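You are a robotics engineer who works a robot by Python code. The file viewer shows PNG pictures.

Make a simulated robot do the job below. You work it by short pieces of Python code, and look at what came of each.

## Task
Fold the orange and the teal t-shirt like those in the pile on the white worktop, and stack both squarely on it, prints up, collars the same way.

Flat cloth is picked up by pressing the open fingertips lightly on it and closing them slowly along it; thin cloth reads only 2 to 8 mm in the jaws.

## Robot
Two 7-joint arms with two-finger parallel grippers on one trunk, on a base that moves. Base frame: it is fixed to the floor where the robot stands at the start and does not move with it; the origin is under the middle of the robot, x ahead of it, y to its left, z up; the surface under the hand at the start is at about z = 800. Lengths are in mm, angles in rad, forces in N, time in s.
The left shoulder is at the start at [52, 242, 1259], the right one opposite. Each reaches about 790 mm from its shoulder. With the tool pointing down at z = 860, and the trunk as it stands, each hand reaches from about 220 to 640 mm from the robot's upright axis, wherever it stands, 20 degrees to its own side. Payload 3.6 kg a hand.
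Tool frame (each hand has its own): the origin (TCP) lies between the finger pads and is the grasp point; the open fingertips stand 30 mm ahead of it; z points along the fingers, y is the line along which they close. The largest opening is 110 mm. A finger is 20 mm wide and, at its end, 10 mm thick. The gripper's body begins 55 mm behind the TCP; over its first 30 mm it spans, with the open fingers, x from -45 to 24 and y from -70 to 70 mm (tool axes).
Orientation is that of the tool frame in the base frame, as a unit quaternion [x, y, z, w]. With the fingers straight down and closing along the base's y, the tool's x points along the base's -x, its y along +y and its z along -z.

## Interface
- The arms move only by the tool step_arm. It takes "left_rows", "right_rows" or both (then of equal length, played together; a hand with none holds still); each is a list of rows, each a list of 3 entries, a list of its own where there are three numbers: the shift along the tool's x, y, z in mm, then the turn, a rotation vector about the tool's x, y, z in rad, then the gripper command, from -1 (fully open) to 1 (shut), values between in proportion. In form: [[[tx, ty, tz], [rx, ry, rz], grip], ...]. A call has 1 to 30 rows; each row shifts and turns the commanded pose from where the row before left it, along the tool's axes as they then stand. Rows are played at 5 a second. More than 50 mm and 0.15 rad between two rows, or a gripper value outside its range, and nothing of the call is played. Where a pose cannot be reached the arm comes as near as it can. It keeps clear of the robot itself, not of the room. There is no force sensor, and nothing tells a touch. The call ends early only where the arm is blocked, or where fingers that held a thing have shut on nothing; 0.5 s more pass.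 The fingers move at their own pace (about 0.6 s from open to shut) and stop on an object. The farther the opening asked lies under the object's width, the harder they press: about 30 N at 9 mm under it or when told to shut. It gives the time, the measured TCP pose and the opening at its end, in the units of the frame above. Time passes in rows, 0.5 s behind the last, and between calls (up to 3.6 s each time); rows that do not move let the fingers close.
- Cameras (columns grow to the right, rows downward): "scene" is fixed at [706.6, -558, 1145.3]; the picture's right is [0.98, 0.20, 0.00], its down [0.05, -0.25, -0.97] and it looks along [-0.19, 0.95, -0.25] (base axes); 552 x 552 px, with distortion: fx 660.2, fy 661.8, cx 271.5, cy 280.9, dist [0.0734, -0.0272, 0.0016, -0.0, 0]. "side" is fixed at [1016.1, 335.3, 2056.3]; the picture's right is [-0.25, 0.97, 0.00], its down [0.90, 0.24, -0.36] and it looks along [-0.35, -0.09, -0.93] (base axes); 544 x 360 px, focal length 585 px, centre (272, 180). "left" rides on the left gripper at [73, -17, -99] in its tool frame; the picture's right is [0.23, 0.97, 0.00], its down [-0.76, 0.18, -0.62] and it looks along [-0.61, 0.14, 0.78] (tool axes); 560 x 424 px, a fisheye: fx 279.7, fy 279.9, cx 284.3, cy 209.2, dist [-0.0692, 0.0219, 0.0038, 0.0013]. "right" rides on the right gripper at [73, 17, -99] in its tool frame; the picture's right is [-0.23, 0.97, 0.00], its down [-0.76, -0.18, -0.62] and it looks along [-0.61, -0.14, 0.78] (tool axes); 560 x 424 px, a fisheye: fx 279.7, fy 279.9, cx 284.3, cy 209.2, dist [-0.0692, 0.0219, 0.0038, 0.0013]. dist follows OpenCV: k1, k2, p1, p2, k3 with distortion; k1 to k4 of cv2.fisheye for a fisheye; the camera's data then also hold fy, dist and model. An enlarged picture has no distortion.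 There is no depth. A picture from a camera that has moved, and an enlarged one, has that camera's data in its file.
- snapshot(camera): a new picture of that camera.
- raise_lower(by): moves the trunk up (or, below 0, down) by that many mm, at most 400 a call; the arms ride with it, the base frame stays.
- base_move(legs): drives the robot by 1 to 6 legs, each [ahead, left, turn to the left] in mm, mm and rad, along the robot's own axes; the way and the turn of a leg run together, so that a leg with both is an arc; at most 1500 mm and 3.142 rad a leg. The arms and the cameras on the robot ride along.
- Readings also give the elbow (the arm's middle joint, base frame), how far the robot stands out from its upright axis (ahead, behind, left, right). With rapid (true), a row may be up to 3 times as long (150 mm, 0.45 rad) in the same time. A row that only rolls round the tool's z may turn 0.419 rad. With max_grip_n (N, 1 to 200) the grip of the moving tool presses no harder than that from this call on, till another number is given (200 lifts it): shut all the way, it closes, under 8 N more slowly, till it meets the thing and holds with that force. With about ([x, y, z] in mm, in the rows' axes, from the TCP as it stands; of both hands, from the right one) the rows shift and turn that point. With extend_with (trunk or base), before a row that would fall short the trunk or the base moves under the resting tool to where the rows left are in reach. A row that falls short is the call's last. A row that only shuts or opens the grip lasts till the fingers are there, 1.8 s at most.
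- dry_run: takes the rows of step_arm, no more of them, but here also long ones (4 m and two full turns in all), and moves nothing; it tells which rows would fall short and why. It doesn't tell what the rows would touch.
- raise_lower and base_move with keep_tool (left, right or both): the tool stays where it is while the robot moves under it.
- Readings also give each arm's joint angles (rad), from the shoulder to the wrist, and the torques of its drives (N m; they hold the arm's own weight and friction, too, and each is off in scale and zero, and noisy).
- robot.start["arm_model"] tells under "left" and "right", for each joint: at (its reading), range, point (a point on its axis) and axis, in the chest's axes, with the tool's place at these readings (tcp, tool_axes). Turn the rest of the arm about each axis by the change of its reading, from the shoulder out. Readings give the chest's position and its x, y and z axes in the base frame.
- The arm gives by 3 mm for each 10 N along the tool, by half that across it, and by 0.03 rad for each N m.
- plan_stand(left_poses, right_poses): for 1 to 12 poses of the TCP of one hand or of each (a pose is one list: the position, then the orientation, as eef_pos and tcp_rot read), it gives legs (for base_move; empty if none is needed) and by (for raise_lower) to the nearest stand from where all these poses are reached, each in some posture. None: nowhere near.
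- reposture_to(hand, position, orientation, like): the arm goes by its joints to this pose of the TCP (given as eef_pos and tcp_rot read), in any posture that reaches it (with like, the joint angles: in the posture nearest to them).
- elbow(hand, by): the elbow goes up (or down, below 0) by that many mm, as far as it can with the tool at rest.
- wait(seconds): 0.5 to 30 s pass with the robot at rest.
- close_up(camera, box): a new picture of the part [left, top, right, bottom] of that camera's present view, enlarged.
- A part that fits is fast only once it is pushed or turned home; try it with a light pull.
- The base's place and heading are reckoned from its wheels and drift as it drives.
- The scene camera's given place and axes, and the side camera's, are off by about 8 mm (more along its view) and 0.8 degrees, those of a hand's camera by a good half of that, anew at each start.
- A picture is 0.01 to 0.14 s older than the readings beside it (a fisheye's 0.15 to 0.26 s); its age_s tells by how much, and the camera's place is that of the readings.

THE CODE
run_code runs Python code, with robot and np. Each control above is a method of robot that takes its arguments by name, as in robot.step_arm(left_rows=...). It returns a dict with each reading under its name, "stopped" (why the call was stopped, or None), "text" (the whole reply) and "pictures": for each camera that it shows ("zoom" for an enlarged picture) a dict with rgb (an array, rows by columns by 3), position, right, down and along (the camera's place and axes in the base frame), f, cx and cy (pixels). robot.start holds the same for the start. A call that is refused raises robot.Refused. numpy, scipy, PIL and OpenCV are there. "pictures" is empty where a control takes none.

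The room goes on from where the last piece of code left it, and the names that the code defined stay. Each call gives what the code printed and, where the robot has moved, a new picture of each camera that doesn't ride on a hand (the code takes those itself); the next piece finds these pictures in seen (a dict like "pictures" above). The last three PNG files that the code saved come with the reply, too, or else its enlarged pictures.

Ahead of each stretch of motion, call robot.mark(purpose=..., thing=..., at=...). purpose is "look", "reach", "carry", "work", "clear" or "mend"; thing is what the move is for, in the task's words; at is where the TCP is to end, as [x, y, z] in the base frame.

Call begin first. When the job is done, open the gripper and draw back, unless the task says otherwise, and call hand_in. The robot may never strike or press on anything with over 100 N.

Request:
begin()

```text
The code runs in /workdir/runs/start0.
t: 0.0
left_eef_pos: [418.5, 341.6, 1072.9]
left_tcp_rot: [0.001, 1.0, 0.0, 0.005]
left_finger_gap: 110.0
left_joint angles: [-0.604, 2.222, 0.431, 1.984, 2.251, -1.241, 1.028]
left_joint torques: [10.65, 5.83, 5.14, -2.31, 0.05, -0.01, -0.1]
left_elbow: [200.1, 482.1, 1395.0]
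right_eef_pos: [409.2, -41.7, 1073.6]
right_tcp_rot: [-0.002, 1.0, -0.002, -0.001]
right_finger_gap: 110.0
right_joint angles: [1.906, 0.335, -1.833, 1.845, -1.868, 1.602, -2.164]
right_joint torques: [14.71, -0.21, 7.13, -0.93, 0.02, 0.12, 0.1]
right_elbow: [349.0, -318.0, 1325.0]
trunk travel left (down, up): [-374.0, 389.0]
robot x, y, heading: [-1.7, 1.2, -0.003]
stands out: [470.0, 270.0, 560.0, 380.0]
chest position: [33.0, 0.1, 1260.1]
chest axes: [[0.9959, 0.0, -0.0901], [0.0, 1.0, -0.0001], [0.0901, 0.0001, 0.9959]]
at 0 s; pictures: scene, side
```

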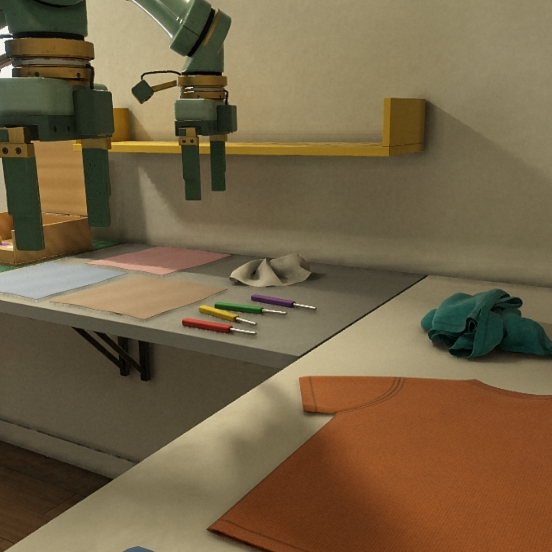

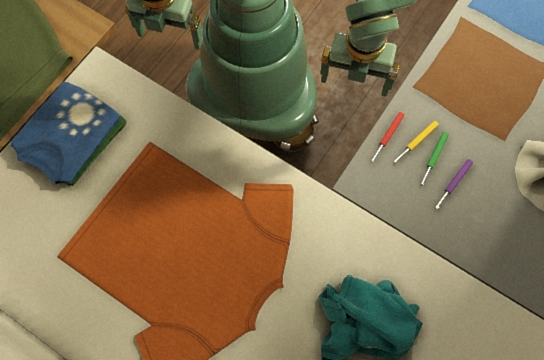

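```python
import numpy as np, cv2
from PIL import Image
print(robot.start.keys())
for k,v in robot.start['pictures'].items():
    print(k,{a:b for a,b in v.items() if a!='rgb'})
print(robot.start['arm_model'])
def save(p,name,s=1):
    im=Image.fromarray(np.asarray(p['rgb']).astype(np.uint8))
    if s!=1: im=im.resize((int(im.width*s),int(im.height*s)),Image.LANCZOS)
    im.save(name)
r=robot.snapshot(camera='left'); L=r['pictures']['left']; save(L,'l.png',2)
r=robot.snapshot(camera='right'); R=r['pictures']['right']; save(R,'r.png',2)
save(robot.start['pictures']['side'],'s.png',2.5)
print({a:b for a,b in L.items() if a!='rgb'})
print(r['text'])
```

```text
dict_keys(['stopped', 'text', 't', 'left_eef_pos', 'left_tcp_rot', 'left_finger_gap', 'left_joint angles', 'left_joint torques', 'left_elbow', 'right_eef_pos', 'right_tcp_rot', 'right_finger_gap', 'right_joint angles', 'right_joint torques', 'right_elbow', 'trunk travel left (down, up)', 'robot x, y, heading', 'stands out', 'chest position', 'chest axes', 'pictures', 'arm_model'])
scene {'position': array([ 706.6, -558. , 1145.3]), 'right': array([0.9795, 0.2014, 0.    ]), 'down': array([ 0.0508, -0.2468, -0.9677]), 'along': array([-0.1949,  0.9479, -0.252 ]), 'f': 660.2, 'cx': 271.5, 'cy': 280.9, 'fy': 661.8, 'dist': array([ 0.0734, -0.0272,  0.0016, -0.    ,  0.    ]), 'model': 'radial', 'age_s': 0.037}
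right {'position': array([ 335.6,  -23.7, 1172. ]), 'right': array([ 0.2233,  0.9747, -0.0026]), 'down': array([ 0.7627, -0.1731,  0.6231]), 'along': array([ 0.6069, -0.1411, -0.7822]), 'f': 279.7, 'cx': 284.3, 'cy': 209.2, 'fy': 279.9, 'dist': array([-0.0692,  0.0219,  0.0038,  0.0013]), 'model': 'fisheye', 'age_s': 0.216}
left {'position': array([ 344.6,  324.2, 1170.4]), 'right': array([-0.2254,  0.9743, -0.0027]), 'down': array([0.7553, 0.1765, 0.6312]), 'along': array([ 0.6154,  0.1403, -0.7757]), 'f': 279.7, 'cx': 284.3, 'cy': 209.2, 'fy': 279.9, 'dist': array([-0.0692,  0.0219,  0.0038,  0.0013]), 'model': 'fisheye', 'age_s': 0.2}
side {'position': array([1016.1,  335.3, 2056.3]), 'right': array([-0.254 ,  0.9672,  0.    ]), 'down': array([ 0.9033,  0.2372, -0.3574]), 'along': array([-0.3457, -0.0908, -0.934 ]), 'f': 584.7, 'cx': 272.0, 'cy': 180.0, 'age_s': 0.035}
{'left': {'at': [-0.60423, 2.2225, 0.43127, 1.98461, 2.25217, -1.24075, 1.02817], 'range': [[-1.15192, 2.96706], [-0.40143, 2.56563], [-2.56563, 2.56563], [0.03491, 2.51327], [-2.86234, 2.86234], [-2.86234, 2.86234], [-3.00197, 3.00197]], 'point': [[19.4, 173.5, 0.2], [19.4, 241.5, 0.3], [51.6, 316.0, 47.0], [154.1, 482.2, 149.0], [240.6, 449.6, 120.6], [381.4, 341.5, 37.8], [386.9, 341.5, -16.9]], 'axis': [[0.0, -1.0, -0.0001], [0.8232, 0.0001, -0.5678], [-0.3444, -0.795, -0.4994], [-0.0659, 0.5511, -0.8318], [-0.7189, 0.5519, 0.4226], [-0.789, -0.4455, 0.423], [-0.1008, 0.0005, 0.9949]], 'slides': [False, False, False, False, False, False, False], 'tcp': [400.5, 341.4, -151.2], 'tool_axes': [[-0.9949, 0.0019, -0.1008], [0.0019, 1.0, -0.0003], [0.1008, -0.0005, -0.9949]]}, 'right': {'at': [1.90538, 0.33545, -1.83225, 1.84551, -1.86837, 1.60239, -2.16334], 'range': [[-1.15192, 2.96706], [-0.40143, 2.56563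], [-2.56563, 2.56563], [0.03491, 2.51327], [-2.86234, 2.86234], [-2.86234, 2.86234], [-3.00197, 3.00197]], 'point': [[19.4, -173.8, 0.2], [19.4, -241.9, 0.2], [102.8, -272.7, 29.3], [308.8, -318.0, 93.0], [348.8, -230.9, 80.5], [374.1, -41.5, 37.7], [379.0, -41.6, -17.1]], 'axis': [[0.0, -1.0, -0.0001], [0.3289, 0.0001, -0.9444], [0.8917, -0.3293, 0.3105], [-0.2373, 0.244, 0.9403], [0.1291, 0.9673, -0.2184], [-0.6723, 0.4794, -0.564], [0.0897, -0.0027, -0.996]], 'slides': [False, False, False, False, False, False, False], 'tcp': [391.1, -42.0, -151.5], 'tool_axes': [[-0.996, -0.0039, -0.0897], [-0.0036, 1.0, -0.0031], [0.0897, -0.0027, -0.996]]}}
{'position': array([ 344.6,  324.2, 1170.4]), 'right': array([-0.2254,  0.9743, -0.0027]), 'down': array([0.7553, 0.1765, 0.6312]), 'along': array([ 0.6154,  0.1403, -0.7757]), 'f': 279.7, 'cx': 284.3, 'cy': 209.2, 'fy': 279.9, 'dist': array([-0.0692,  0.0219,  0.0038,  0.0013]), 'model': 'fisheye', 'age_s': 0.2}
taken
at 0 s; pictures: l.png, r.png, s.png
```

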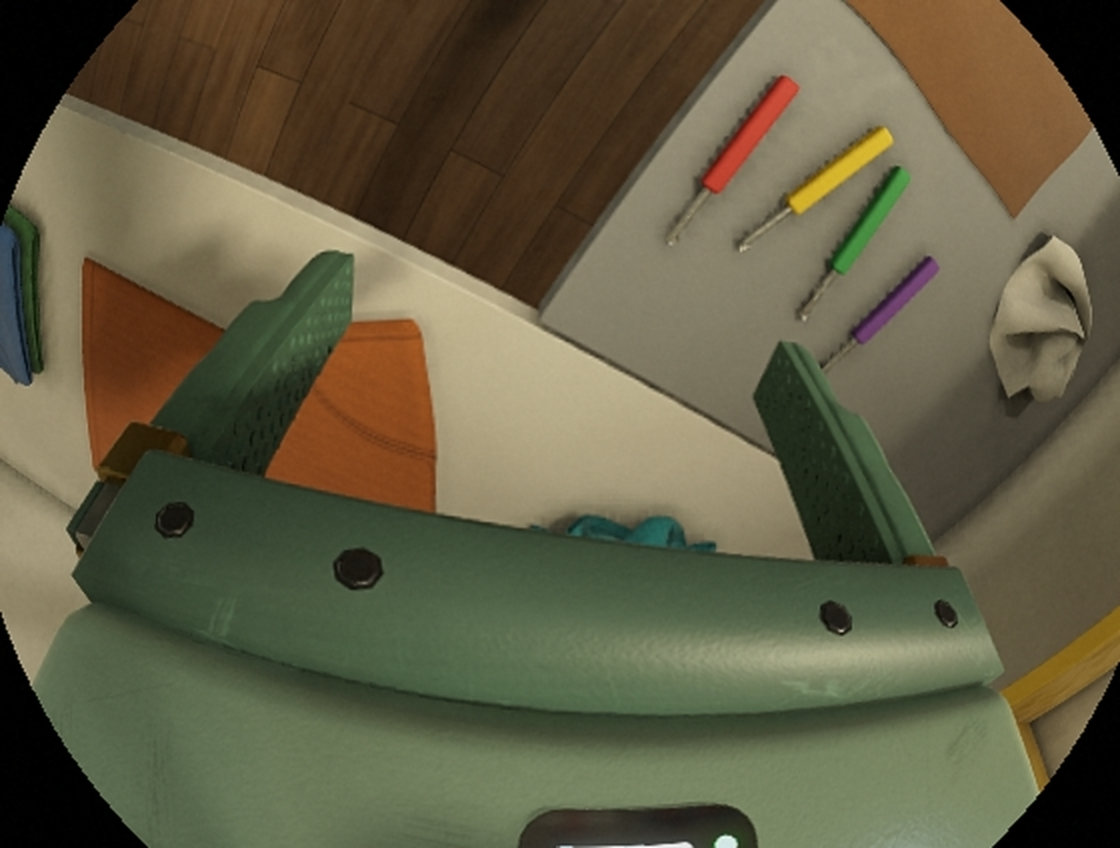

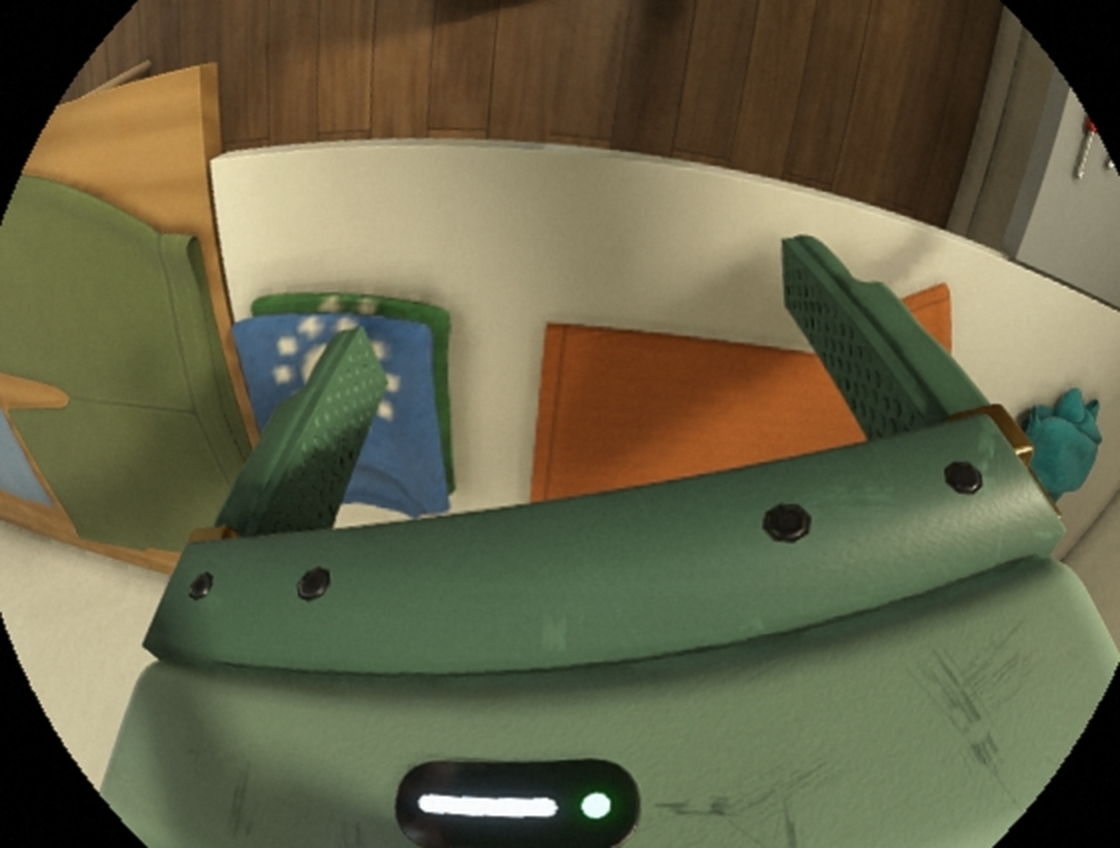

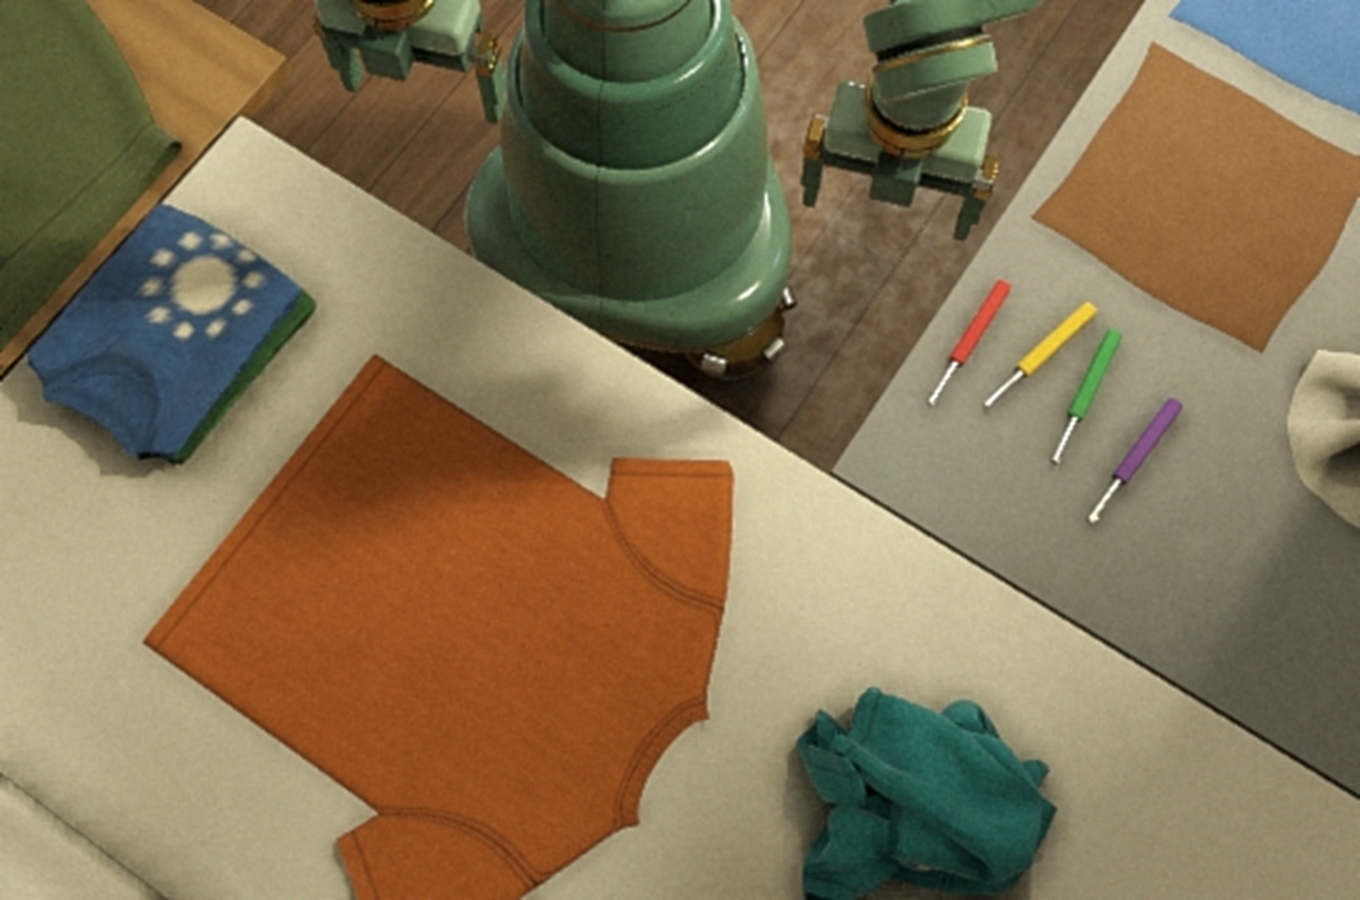

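```python
from scipy.spatial.transform import Rotation as Rot
def proj(p,P):
    P=np.asarray(P,float); d=P-p['position']
    x=d@p['right']; y=d@p['down']; z=d@p['along']
    f=p['f']; fy=p.get('fy',f); m=p.get('model')
    if m=='fisheye':
        r=np.hypot(x,y); th=np.arctan2(r,z); k=p['dist']
        td=th*(1+k[0]*th**2+k[1]*th**4+k[2]*th**6+k[3]*th**8)
        s=td/np.maximum(r,1e-9); u=x*s; v=y*s
        u=np.where(th>1.35,1e4,u)
    else:
        zz=np.where(z>1,z,1e-3)
        u=x/zz; v=y/zz
        if m=='radial':
            k=p['dist']; r2=u*u+v*v; c=1+k[0]*r2+k[1]*r2**2+k[4]*r2**3
            bad=r2>1
            u,v=u*c+2*k[2]*u*v+k[3]*(r2+2*u*u), v*c+k[2]*(r2+2*v*v)+2*k[3]*u*v
            u=np.where(bad,1e4,u)
    return np.stack([f*u+p['cx'],fy*v+p['cy']],-1)
def ray(p,uv):
    f=p['f']; fy=p.get('fy',f); m=p.get('model')
    K=np.array([[f,0,p['cx']],[0,fy,p['cy']],[0,0,1.]])
    a=np.array(uv,float).reshape(-1,1,2)
    if m=='fisheye': n=cv2.fisheye.undistortPoints(a,K,np.array(p['dist'],float)).reshape(2)
    elif m=='radial': n=cv2.undistortPoints(a,K,np.array(p['dist'],float)).reshape(2)
    else: n=np.array([(uv[0]-p['cx'])/f,(uv[1]-p['cy'])/fy])
    d=n[0]*p['right']+n[1]*p['down']+p['along']; return d/np.linalg.norm(d)
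def hit(p,uv,z=800):
    d=ray(p,uv); return p['position']+d*(z-p['position'][2])/d[2]
def tri(lst):
    A=np.zeros((3,3)); b=np.zeros(3)
    for p,uv in lst:
        d=ray(p,uv); M=np.eye(3)-np.outer(d,d); A+=M; b+=M@p['position']
    X=np.linalg.solve(A,b)
    return X,[np.linalg.norm(np.cross(X-p['position'],ray(p,uv))) for p,uv in lst]
S0=robot.start['pictures']['side']; C0=robot.start['pictures']['scene']
for n,uv in dict(edgeL=(97,47),edgeM=(333,188),edgeR=(544,320),hemN=(150.5,142),hemF=(58,257),pitN=(242,199),slvN1=(245.5,183.5),slvN2=(292.5,184.5),shN=(288.5,243),colN=(283,287),colF=(255,330),shF=(214,354),pitF=(151,326),slvF1=(135,336),back1=(0,310),back2=(64,359),teal=(372,320)).items():
    print(n,hit(S0,uv).round())
print(tri([(S0,(150.5,142)),(C0,(207,529)),(R,(274,162)),(L,(43,129))]))
print(tri([(S0,(245.5,183.5)),(C0,(303,411))]))
print(tri([(S0,(292.5,184.5)),(C0,(299,377)),(L,(208,160)),(R,(473.5,142))]))
print(tri([(S0,(333,188)),(C0,(298,357)),(L,(270,160))]))
r=robot.close_up(camera='side',box=[0,60,150,200]); Zp=r['pictures']['zoom']; save(Zp,'a.png',1.5)
r=robot.close_up(camera='side',box=[300,250,440,360]); Zt=r['pictures']['zoom']; save(Zt,'b.png',1.5)
r=robot.close_up(camera='scene',box=[402,250,552,400]); Zt2=r['pictures']['zoom']; save(Zt2,'c.png',1.5)
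print(Zp['rgb'].shape)
```

```text
edgeL [ 316. -304.  800.]
edgeM [535. 353. 800.]
edgeR [711. 848. 800.]
hemN [531. -88. 800.]
hemF [ 845. -194.  800.]
pitN [613. 159. 800.]
slvN1 [575. 157. 800.]
slvN2 [550. 261. 800.]
shN [686. 286. 800.]
colN [783. 299. 800.]
colF [886. 264. 800.]
shF [954. 195. 800.]
pitF [933.  51. 800.]
slvF1 [961.  25. 800.]
back1 [ 983. -270.  800.]
back2 [1042. -101.  800.]
teal [803. 497. 800.]
(array([540.60542494, -87.7105763 , 805.52827827]), [np.float64(7.150259049641683), np.float64(14.170725279383896), np.float64(10.663240138555151), np.float64(9.329474865552319)])
(array([587.28109259, 157.11749026, 801.77463296]), [np.float64(11.118045094531997), np.float64(11.118045094531858)])
(array([561.56918018, 260.15090969, 801.48711445]), [np.float64(10.588191900104567), np.float64(15.289898415197237), np.float64(8.211641930101528), np.float64(10.357003008360522)])
(array([548.852422  , 350.54658774, 796.45357753]), [np.float64(14.798032903095399), np.float64(12.911706459490688), np.float64(3.312589832926282)])
(360, 544, 3)
at 0 s; pictures: a.png, b.png, c.png
```

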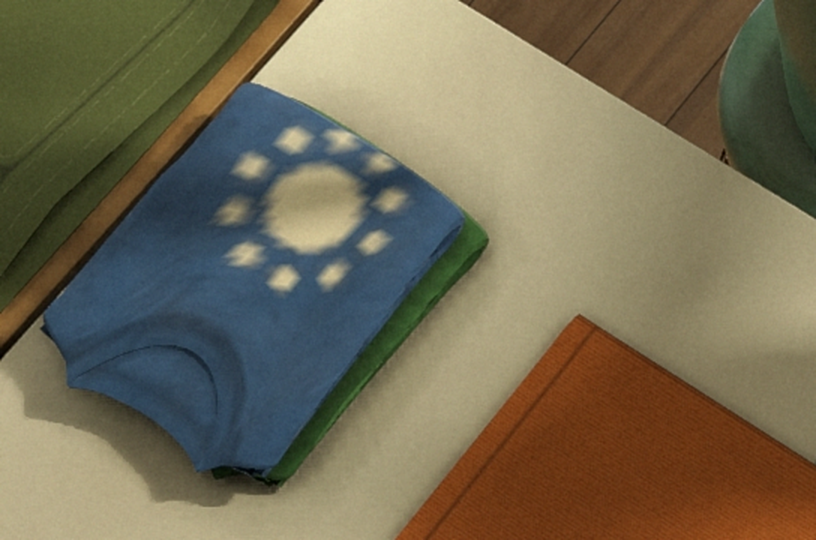

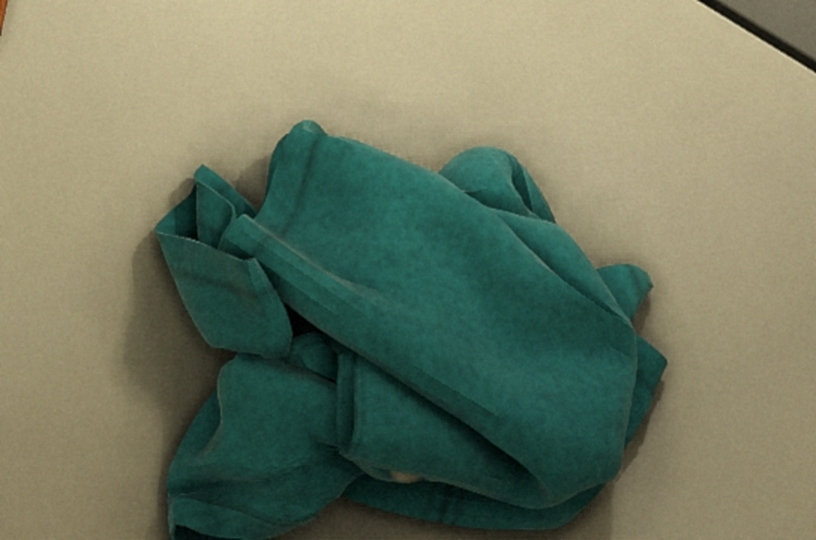

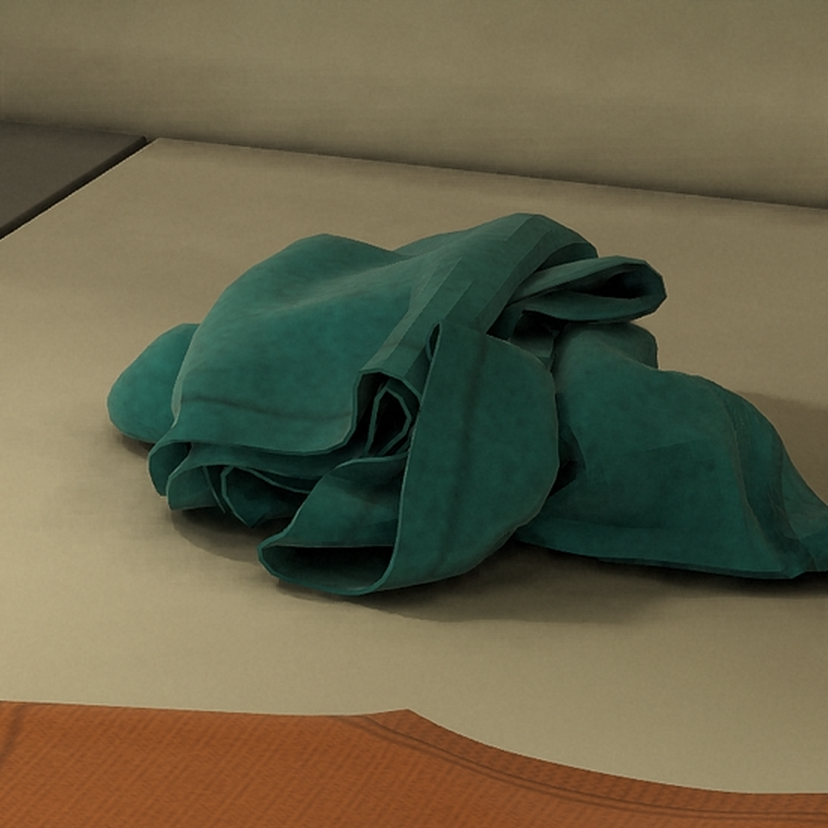

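```python
from PIL import ImageDraw
def zoom(cam,box):
    return robot.close_up(camera=cam,box=[float(b) for b in box])['pictures']['zoom']
def zat(cam,c,w):
    W,H={'side':(544,360),'scene':(552,552),'left':(560,424),'right':(560,424)}[cam]
    h=w*H/W
    x0=min(max(c[0]-w/2,0),W-w); y0=min(max(c[1]-h/2,0),H-h)
    return zoom(cam,[x0,y0,x0+w,y0+h])
def sheet(ps,name,cols=2,s=1):
    ims=[Image.fromarray(np.asarray(p['rgb'] if isinstance(p,dict) else p).astype(np.uint8)) for p in ps]
    if s!=1: ims=[i.resize((int(i.width*s),int(i.height*s)),Image.LANCZOS) for i in ims]
    w=max(i.width for i in ims); h=max(i.height for i in ims)
    rows=(len(ims)+cols-1)//cols
    o=Image.new('RGB',(w*cols,h*rows))
    for k,i in enumerate(ims): o.paste(i,((k%cols)*w,(k//cols)*h))
    o.save(name); return w,h
zs=[zat('side',(165,25),110),zat('side',(360,70),110),zat('side',(270,200),130),zat('side',(410,160),150)]
print(sheet(zs,'a.png'))
zc=[zat('scene',(65,200),130),zat('scene',(205,170),100),zat('scene',(250,330),170),zat('scene',(170,500),170)]
print(sheet(zc,'b.png'))
print({a:b for a,b in zs[0].items() if a!='rgb'})
```

```text
(544, 360)
(552, 552)
{'position': array([1016.1,  335.3, 2056.3]), 'right': array([-0.254 ,  0.9672,  0.    ]), 'down': array([ 0.9033,  0.2372, -0.3574]), 'along': array([-0.3457, -0.0908, -0.934 ]), 'f': 2891.6, 'cx': 801.1, 'cy': 890.1, 'age_s': 0.035}
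at 0 s; pictures: a.png, b.png
```

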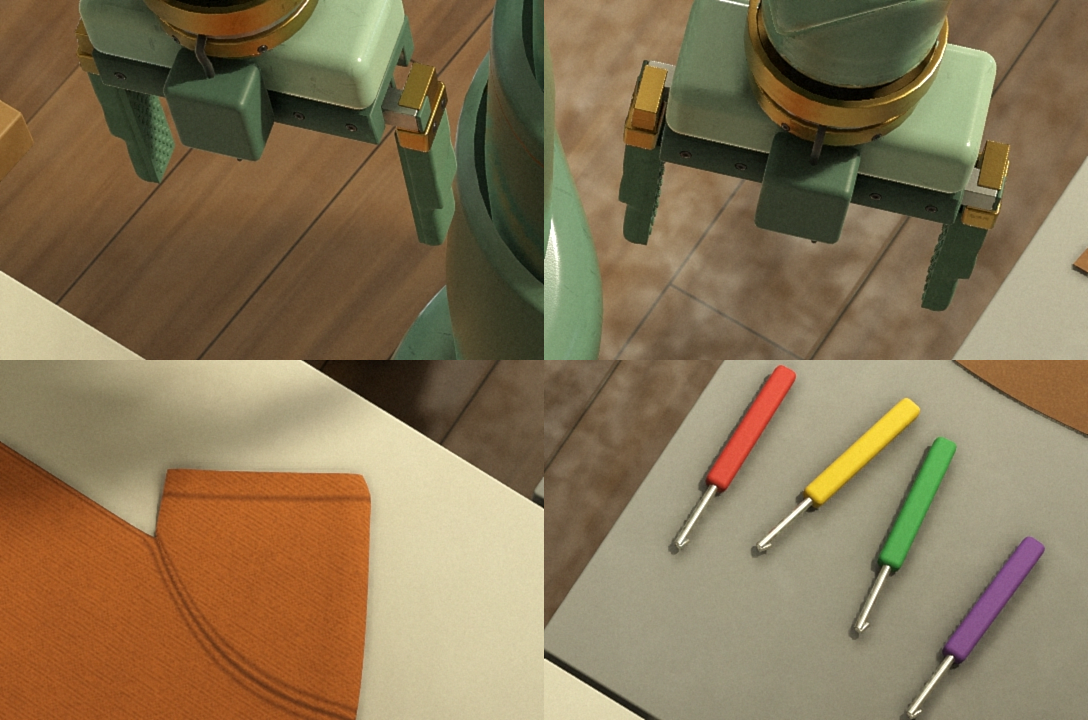

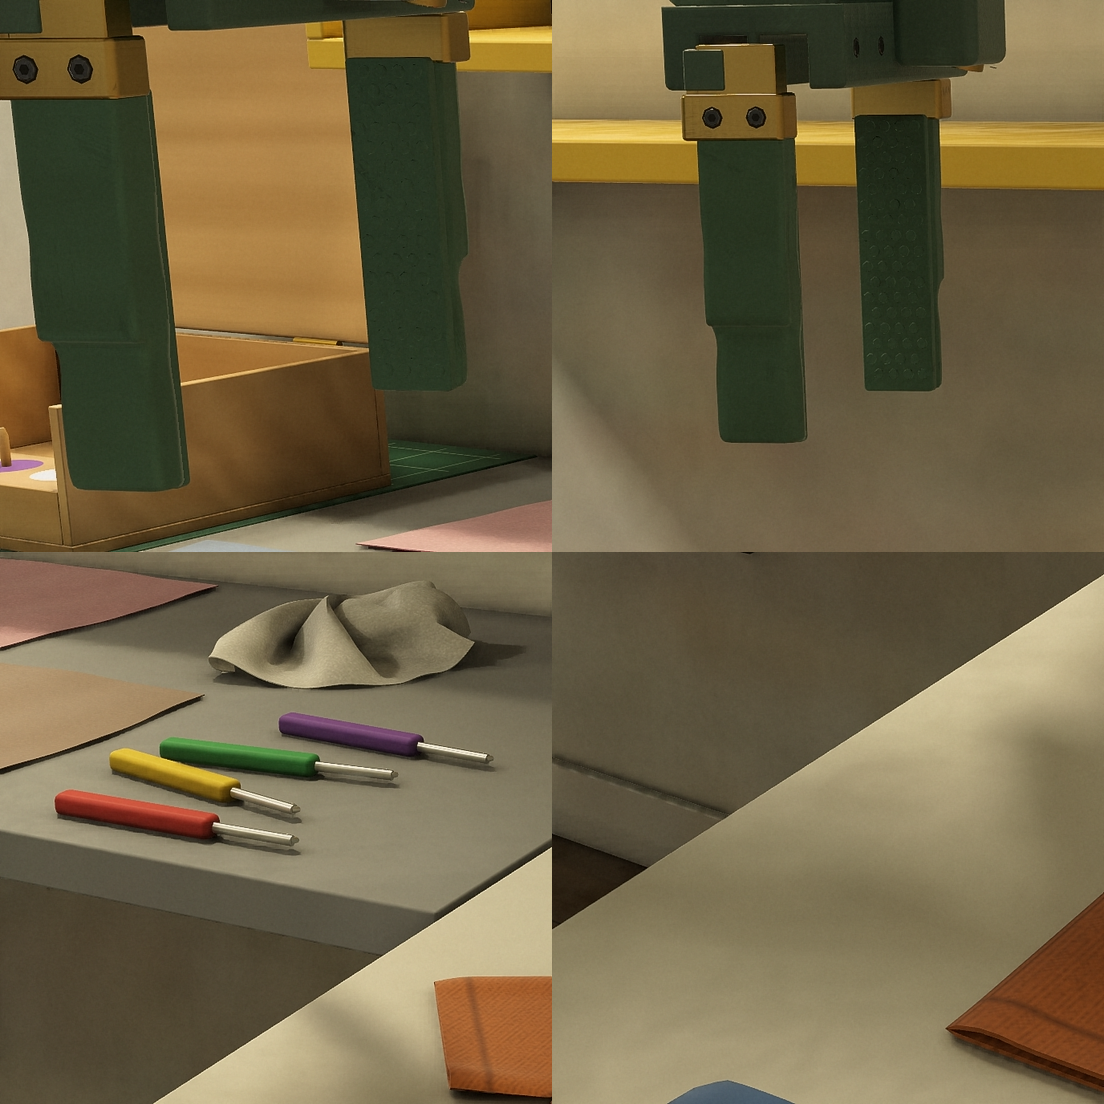

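```python
zl=[zat('left',(400,100),180),zat('left',(170,160),130),zat('left',(60,140),120),zat('left',(390,190),100)]
print(sheet(zl,'a.png'))
zr=[zat('right',(180,180),150),zat('right',(280,170),100),zat('right',(440,140),130),zat('right',(120,80),120)]
print(sheet(zr,'b.png'))
zs2=[zat('side',(130,130),110),zat('side',(110,50),110),zat('side',(280,300),110),zat('side',(490,110),110)]
print(sheet(zs2,'c.png'))
print({a:b for a,b in zl[0].items() if a!='rgb'})
```

```text
(560, 560)
(560, 560)
(544, 360)
{'position': array([ 344.6,  324.2, 1170.4]), 'right': array([-0.2254,  0.9743, -0.0027]), 'down': array([0.7553, 0.1765, 0.6312]), 'along': array([ 0.6154,  0.1403, -0.7757]), 'f': 498.7, 'cx': -46.6, 'cy': 578.0, 'age_s': 0.2}
at 0 s; pictures: a.png, b.png, c.png
```

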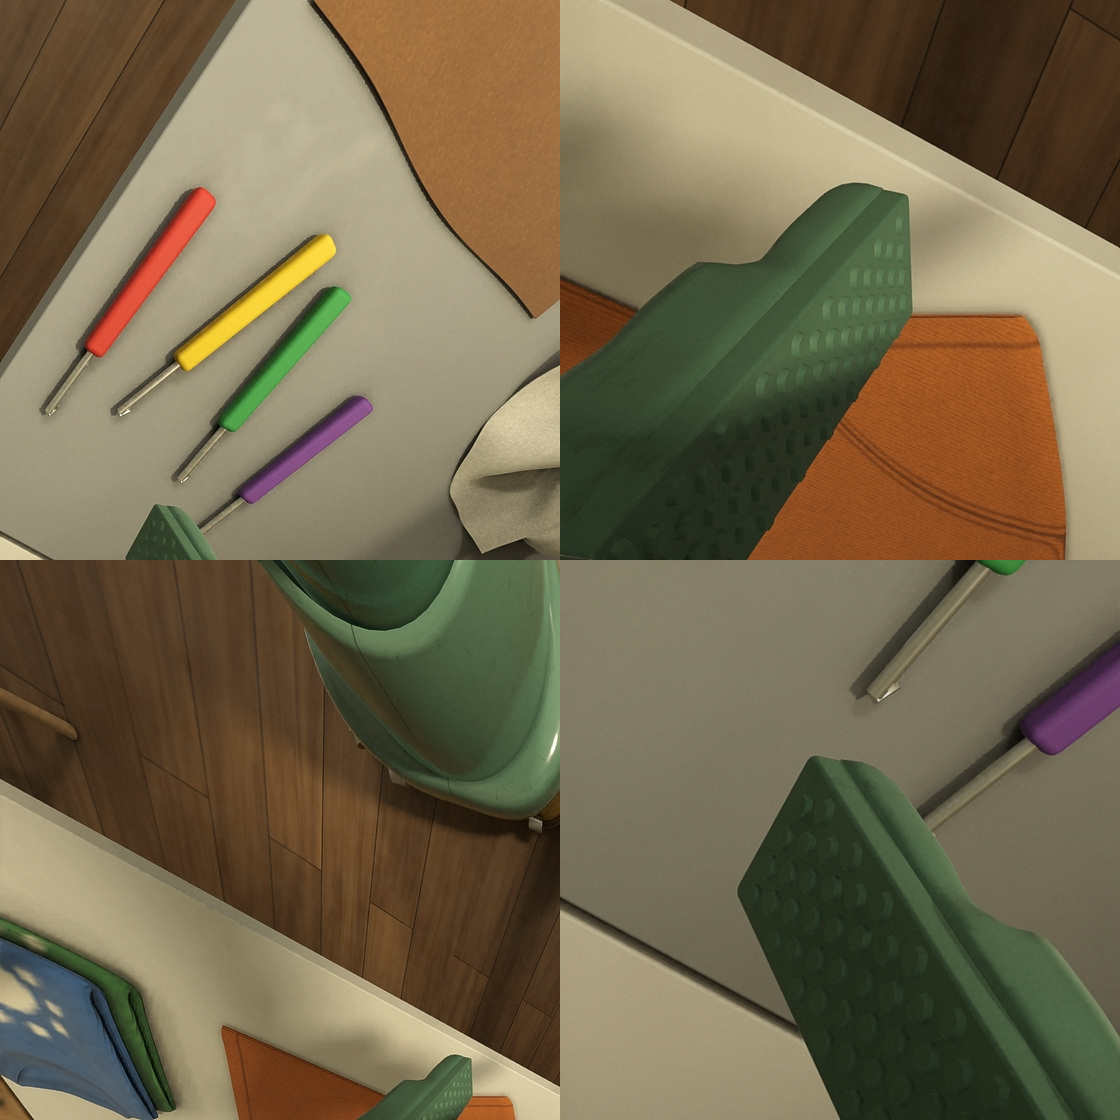

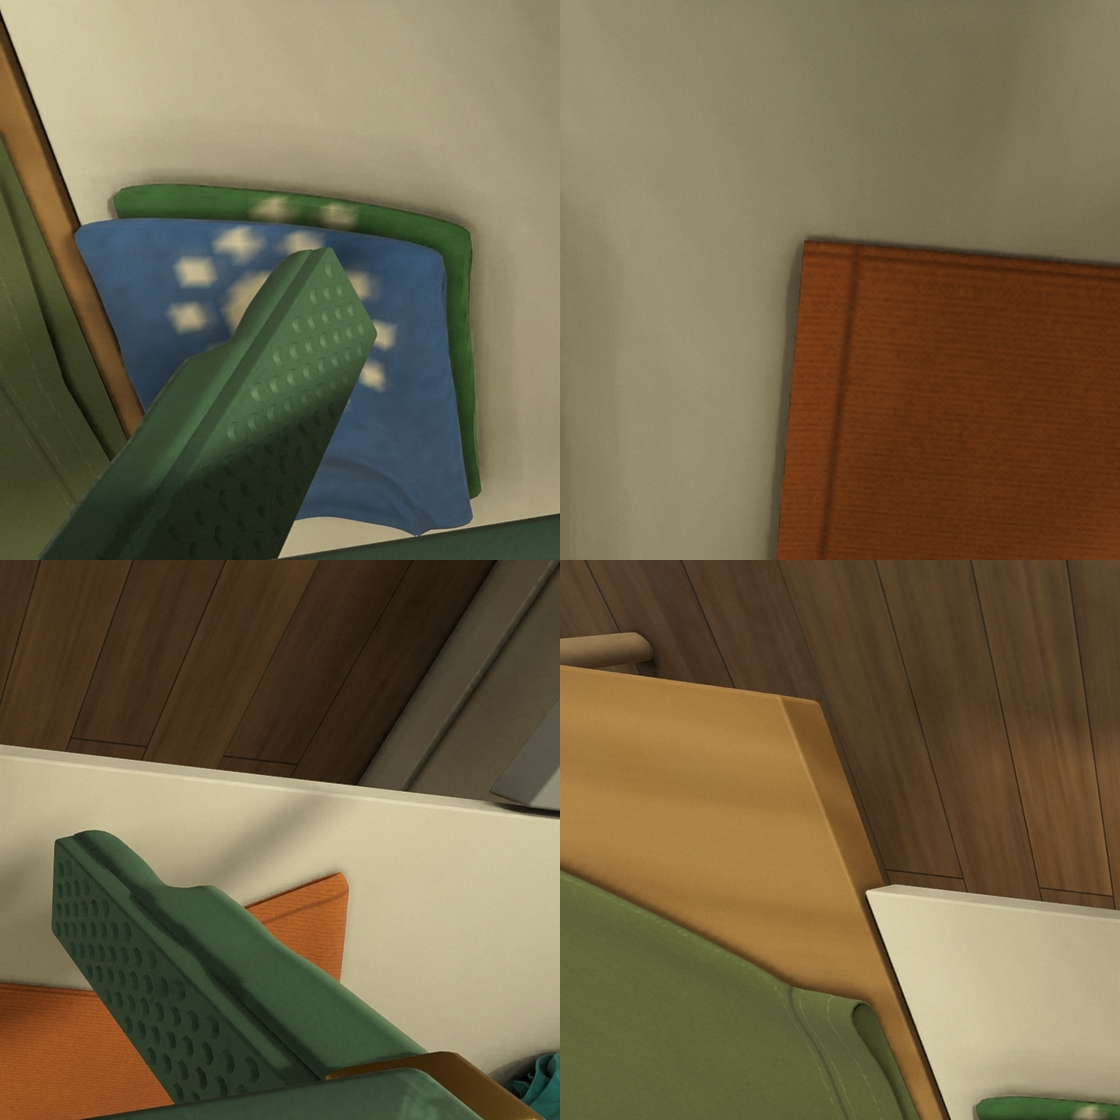

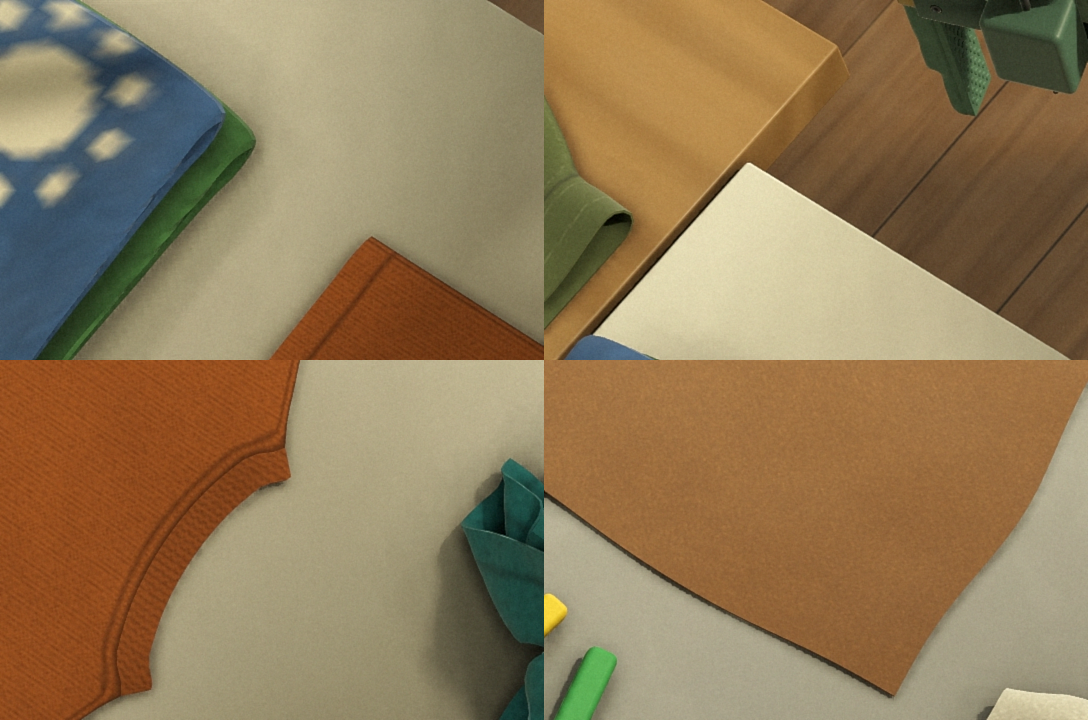

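```python
from scipy.optimize import least_squares
st=robot.start
def pose(r,h): return np.array(r[h+'_eef_pos'],float),Rot.from_quat(r[h+'_tcp_rot']).as_matrix()
def tp(r,h,v): p,M=pose(r,h); return p+M@np.array(v,float)
# observation: (cam, pic, uv, name or fixed point)
OBS=[]
def O(cam,p,d):
    for k,uv in d: OBS.append((cam,p,uv,k))
O('side',zs[2],[('slvN1',(168,109)),('slvN2',(362,115))])
O('side',zs[3],[('rj',(170,128)),('yj',(267,142)),('gj',(344,207)),('pj',(409,298)),('rt',(134,187)),('yt',(217,189)),('gt',(314,271))])
O('side',zs2[0],[('hemN',(372,237))]); O('side',zs2[1],[('tc',(204,163)),('wc',(292,46))]); O('side',zs2[3],[('bc',(349,335))])
O('side',zs[0],[(tp(st,'right',(-10,-60,30)),(149,181)),(tp(st,'right',(-10,60,30)),(433,244))])
O('side',zs[1],[(tp(st,'left',(-10,-60,30)),(92,243)),(tp(st,'left',(-10,60,30)),(391,309))])
O('scene',zc[0],[(tp(st,'right',(0,-63,30)),(123,490)),(tp(st,'right',(0,55,30)),(414,390))])
O('scene',zc[1],[(tp(st,'left',(0,-63,30)),(209,442)),(tp(st,'left',(0,55,30)),(347,390))])
O('scene',zc[2],[('rj',(215,275)),('yj',(233,241)),('gj',(317,215)),('pj',(419,194)),('rt',(296,288)),('yt',(297,257)),('gt',(395,222)),('bc',(204,144)),('slvN1',(449,537)),('slvN2',(435,429))])
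O('scene',zc[3],[('hemN',(394,477))])
O('left',zl[0],[('rj',(92,353)),('yj',(179,364)),('gj',(225,428)),('pj',(245,497)),('rt',(49,413)),('yt',(120,413)),('gt',(182,480)),('bc',(533,318))])
O('left',zl[1],[(tp(st,'left',(10,-55,30)),(347,195)),(tp(st,'left',(-10,-55,30)),(353,312)),('slvN2',(466,317))])
O('left',zl[2],[('hemN',(222,466))])
O('left',zl[3],[(tp(st,'left',(10,55,30)),(249,197)),(tp(st,'left',(-10,55,30)),(177,330))])
O('right',zr[0],[(tp(st,'right',(10,-55,30)),(330,248)),(tp(st,'right',(-10,-55,30)),(377,335))])
O('right',zr[1],[('hemN',(245,240))])
O('right',zr[2],[(tp(st,'right',(10,55,30)),(55,280)),(tp(st,'right',(-10,55,30)),(52,369)),('slvN2',(341,313))])
O('right',zr[3],[('tc',(306,332)),('wc',(220,137))])
CAMS=['side','scene','left','right']
def corr(p,c):
    B=np.stack([p['right'],p['down'],p['along']],1)
    B2=B@Rot.from_rotvec(c[3:6]).as_matrix()
    q=dict(p); q['position']=p['position']+B@c[:3]; q['right'],q['down'],q['along']=B2.T
    return q
def BA(OBS,extra=None):
    names=sorted({o[3] for o in OBS if isinstance(o[3],str)})
    X0=[tri([(o[1],o[2]) for o in OBS if isinstance(o[3],str) and o[3]==n])[0] for n in names]
    def res(x,verbose=False):
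        cs={c:x[6*i:6*i+6] for i,c in enumerate(CAMS)}
        P={n:x[24+3*i:27+3*i] for i,n in enumerate(names)}
        out=[]
        for cam,p,uv,k in OBS:
            q=corr(p,cs[cam]); X=P[k] if isinstance(k,str) else k
            d=X-q['position']; e=(proj(q,X)-uv)/q['f']*(d@q['along'])
            hand=cam in('left','right')
            s=(1.5 if hand else 0.8) if isinstance(k,str) else (0.5 if hand else 2.5)
            out+=list(e/s)
            if verbose: print(cam,k if isinstance(k,str) else 'tip',e.round(1))
        for c in CAMS:
            s=1 if c in('side','scene') else .6
            out+=list(cs[c][:3]/(np.array([5,5,9])*s))+list(cs[c][3:]/(0.01*s))
        out+=[(P['hemN'][2]-3-P['tc'][2])/1.5,(P['slvN1'][2]-3-P['tc'][2])/1.5,(P['slvN2'][2]-3-P['tc'][2])/1.5]
        return np.array(out)
    s=least_squares(res,np.r_[np.zeros(24),np.ravel(X0)],x_scale='jac')
    res(s.x,True)
    return {c:s.x[6*i:6*i+6] for i,c in enumerate(CAMS)},{n:s.x[24+3*i:27+3*i] for i,n in enumerate(names)}
CC,PP=BA(OBS)
np.set_printoptions(suppress=True,precision=3,linewidth=160)
print(CC); print(PP)
```

```text
side slvN1 [ 0.1 -0.1]
side slvN2 [ 0.  -0.1]
side rj [ 0.  -0.1]
side yj [-0.1 -0.3]
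side gj [-0.1  0.5]
side pj [ 0.1 -0.2]
side rt [ 0.2 -0.1]
side yt [-0.1  0. ]
side gt [ 0.4 -0.2]
side hemN [-0.6 -0.5]
side tc [0.1 0.2]
side wc [0.3 0.4]
side bc [-0.   0.5]
side tip [-0.4  0.5]
side tip [-1.9  0.1]
side tip [-0.6 -0.9]
side tip [-1.4 -0.5]
scene tip [-0.8  1.4]
scene tip [-2.1  2. ]
scene tip [ 0.8 -3.1]
scene tip [ 0.8 -2.9]
scene rj [ 0.2 -0. ]
scene yj [0.5 0.1]
scene gj [-0.3 -0.3]
scene pj [0.  0.2]
scene rt [0.  0.1]
scene yt [-0.1  0. ]
scene gt [-0.   0.1]
scene bc [-0.3 -0.3]
scene slvN1 [0.1 0.2]
scene slvN2 [-0.1  0.7]
scene hemN [ 0.1 -0.4]
left rj [-0.2 -0.5]
left yj [ 0.4 -0.6]
left gj [-0.1 -0.8]
left pj [0.  0.6]
left rt [-0.4  0.2]
left yt [0.3 0.1]
left gt [-1.5  0.4]
left bc [-0.2 -0.5]
left tip [ 0.2 -0.3]
left tip [-0.1  0.8]
left slvN2 [-0.7 -1. ]
left hemN [ 1.6 -1.7]
left tip [ 0.4 -0.6]
left tip [-0.3  0.6]
right tip [ 0.1 -0.4]
right tip [0.5 0.2]
right hemN [0.6 1.6]
right tip [-0.3 -0.6]
right tip [-0.4  0.4]
right slvN2 [2.1 2.2]
right tc [-0.5 -0. ]
right wc [-1.4  0.4]
{'side': array([-4.787, -2.911,  1.519, -0.012,  0.   ,  0.005]), 'scene': array([ -1.954,   3.56 , -14.972,   0.014,  -0.008,   0.009]), 'left': array([-0.146,  2.331, 11.472,  0.008,  0.005,  0.008]), 'right': array([-2.706,  4.538,  9.568, -0.013,  0.006,  0.005])}
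{'bc': array([337.59 , 715.995, 801.471]), 'gj': array([448.286, 556.174, 805.786]), 'gt': array([495.23 , 545.014, 806.951]), 'hemN': array([543.935, -88.73 , 802.316]), 'pj': array([498.102, 604.959, 806.334]), 'rj': array([421.428, 439.357, 805.901]), 'rt': array([467.356, 424.893, 806.178]), 'slvN1': array([589.208, 155.198, 803.883]), 'slvN2': array([566.204, 258.257, 803.505]), 'tc': array([ 330.607, -302.146,  800.266]), 'wc': array([ 255.157, -281.229,  802.956]), 'yj': array([414.851, 501.283, 804.904]), 'yt': array([455.771, 476.011, 806.038])}
at 0 s; pictures: none, as the robot has not moved
```

```python
def cp(cam,p): return corr(p,CC[cam])
Sc=cp('side',S0)
e1=hit(cp('side',zs2[1]),(204,163)); e2=hit(Sc,(544,320)); 
ang=np.arctan2(*(e2-e1)[[1,0]])-np.pi/2; print(np.degrees(ang))
TH=ang
U=np.array([np.cos(TH),np.sin(TH),0]); V=np.array([-np.sin(TH),np.cos(TH),0]); Z=np.array([0,0,1.])
TW=np.stack([U,V,Z],1)
def T(P): return np.asarray(P,float)@TW      # base -> table frame (u,v,z)
def W(q): return np.asarray(q,float)@TW.T    # table -> base
def ortho(ps,u0,u1,v0,v1,z=803,s=1.2,grid=50,name=None,pts=()):
    # picture as the robot sees it: up=+u, left=+v
    if isinstance(ps,dict): ps=[ps]
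    us=u1-(np.arange(int((u1-u0)*s))+.5)/s; vs=v1-(np.arange(int((v1-v0)*s))+.5)/s
    VV,UU=np.meshgrid(vs,us); P=W(np.stack([UU,VV,np.full_like(UU,z)],-1))
    out=np.zeros(P.shape,np.uint8)
    for p in ps:
        uv=proj(p,P).astype(np.float32); h,w=p['rgb'].shape[:2]
        im=cv2.remap(np.asarray(p['rgb']).astype(np.uint8),uv[...,0]-.5,uv[...,1]-.5,cv2.INTER_CUBIC,borderMode=cv2.BORDER_REPLICATE)
        ok=(uv[...,0]>=0)&(uv[...,0]<=w)&(uv[...,1]>=0)&(uv[...,1]<=h)
        out[ok]=im[ok]
    out=(255*(out/255.)**0.8).astype(np.uint8)
    I=Image.fromarray(out); d=ImageDraw.Draw(I,'RGBA')
    if grid:
        for u in range(int(np.ceil(u0/grid)*grid),int(u1),grid):
            y=(u1-u)*s; d.line([(0,y),(I.width,y)],fill=(255,255,255,55)); d.text((2,y-10),str(u),fill=(255,255,0,255))
        for v in range(int(np.ceil(v0/grid)*grid),int(v1),grid):
            x=(v1-v)*s; d.line([(x,0),(x,I.height)],fill=(255,255,255,55)); d.text((x+2,2),str(v),fill=(255,255,0,255))
    for q in pts:
        x=(v1-q[1])*s; y=(u1-q[0])*s; d.ellipse([x-3,y-3,x+3,y+3],outline=(255,0,255,255))
    if name: I.save(name)
    return np.array(I)
def sidetiles(n=3):
    out=[cp('side',robot.snapshot(camera='side')['pictures']['side'])]
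    for i in range(n):
        for j in range(n):
            out.append(cp('side',zoom('side',[544*i/n,360*j/n,544*(i+1)/n,360*(j+1)/n])))
    return out
ST=sidetiles()
ortho(ST,200,1060,-260,1000,s=1.1,name='a.png')
for n,uv in dict(edgeL=(97,47),edgeR=(544,320),hemN=(150.5,142),hemF=(58,257),pitN=(242,199),slvN1=(245.5,183.5),slvN2=(292.5,184.5),shN=(288.5,243),colN=(283,287),colF=(255,330),shF=(214,354),pitF=(151,326),slvF1=(135,336),back1=(0,310),back2=(64,359),teal=(372,320)).items():
    print(n,T(hit(Sc,uv,803)).round())
Zpc=cp('side',Zp)
print('sun',T(tri([(Zpc,(314/1.5,207/1.5)),(cp('right',zr[0]),(283,305))])[0]))
for a,b in [((233/1.5,212/1.5),(188,317)),((251/1.5,166/1.5),(195,271)),((293/1.5,139/1.5),(238,243)),((200/1.5,471/1.5),(417,536)),((462/1.5,218/1.5),(443,256)),((250/1.5,84/1.5),(77,232)),((275/1.5,468/1.5),(471,519))]:
    X,e=tri([(Zpc,a),(cp('right',zr[0]),b)]); print(T(X).round(1),np.round(e,1))
zpile=zoom('left',[0,95,40,200]); save(zpile,'b.png',2)
```

```text
-19.0878169337591
edgeL [ 412. -173.  803.]
edgeR [ 412. 1035.  803.]
hemN [544.  96. 803.]
hemF [873.  96. 803.]
pitN [541. 355. 803.]
slvN1 [506. 340. 803.]
slvN2 [449. 431. 803.]
shN [569. 498. 803.]
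colN [656. 540. 803.]
colF [764. 541. 803.]
shF [850. 497. 803.]
pitF [877. 355. 803.]
slvF1 [912. 339. 803.]
back1 [1027.   69.  803.]
back2 [1028.  246.  803.]
teal [611. 734. 803.]
sun [580.52  -74.184 822.496]
[ 606.1 -131.   802.8] [4.4 4.4]
[ 577.  -129.2  806.1] [5.3 5.3]
[ 551.5 -102.9  821. ] [11.9 11.9]
[749.7 -16.  829.3] [0. 0.]
[538.4  10.5 830.4] [1.3 1.3]
[ 539.9 -155.4  834.8] [0.3 0.3]
[724.8  20.5 833. ] [0.4 0.4]
at 0 s; pictures: a.png, b.png
```

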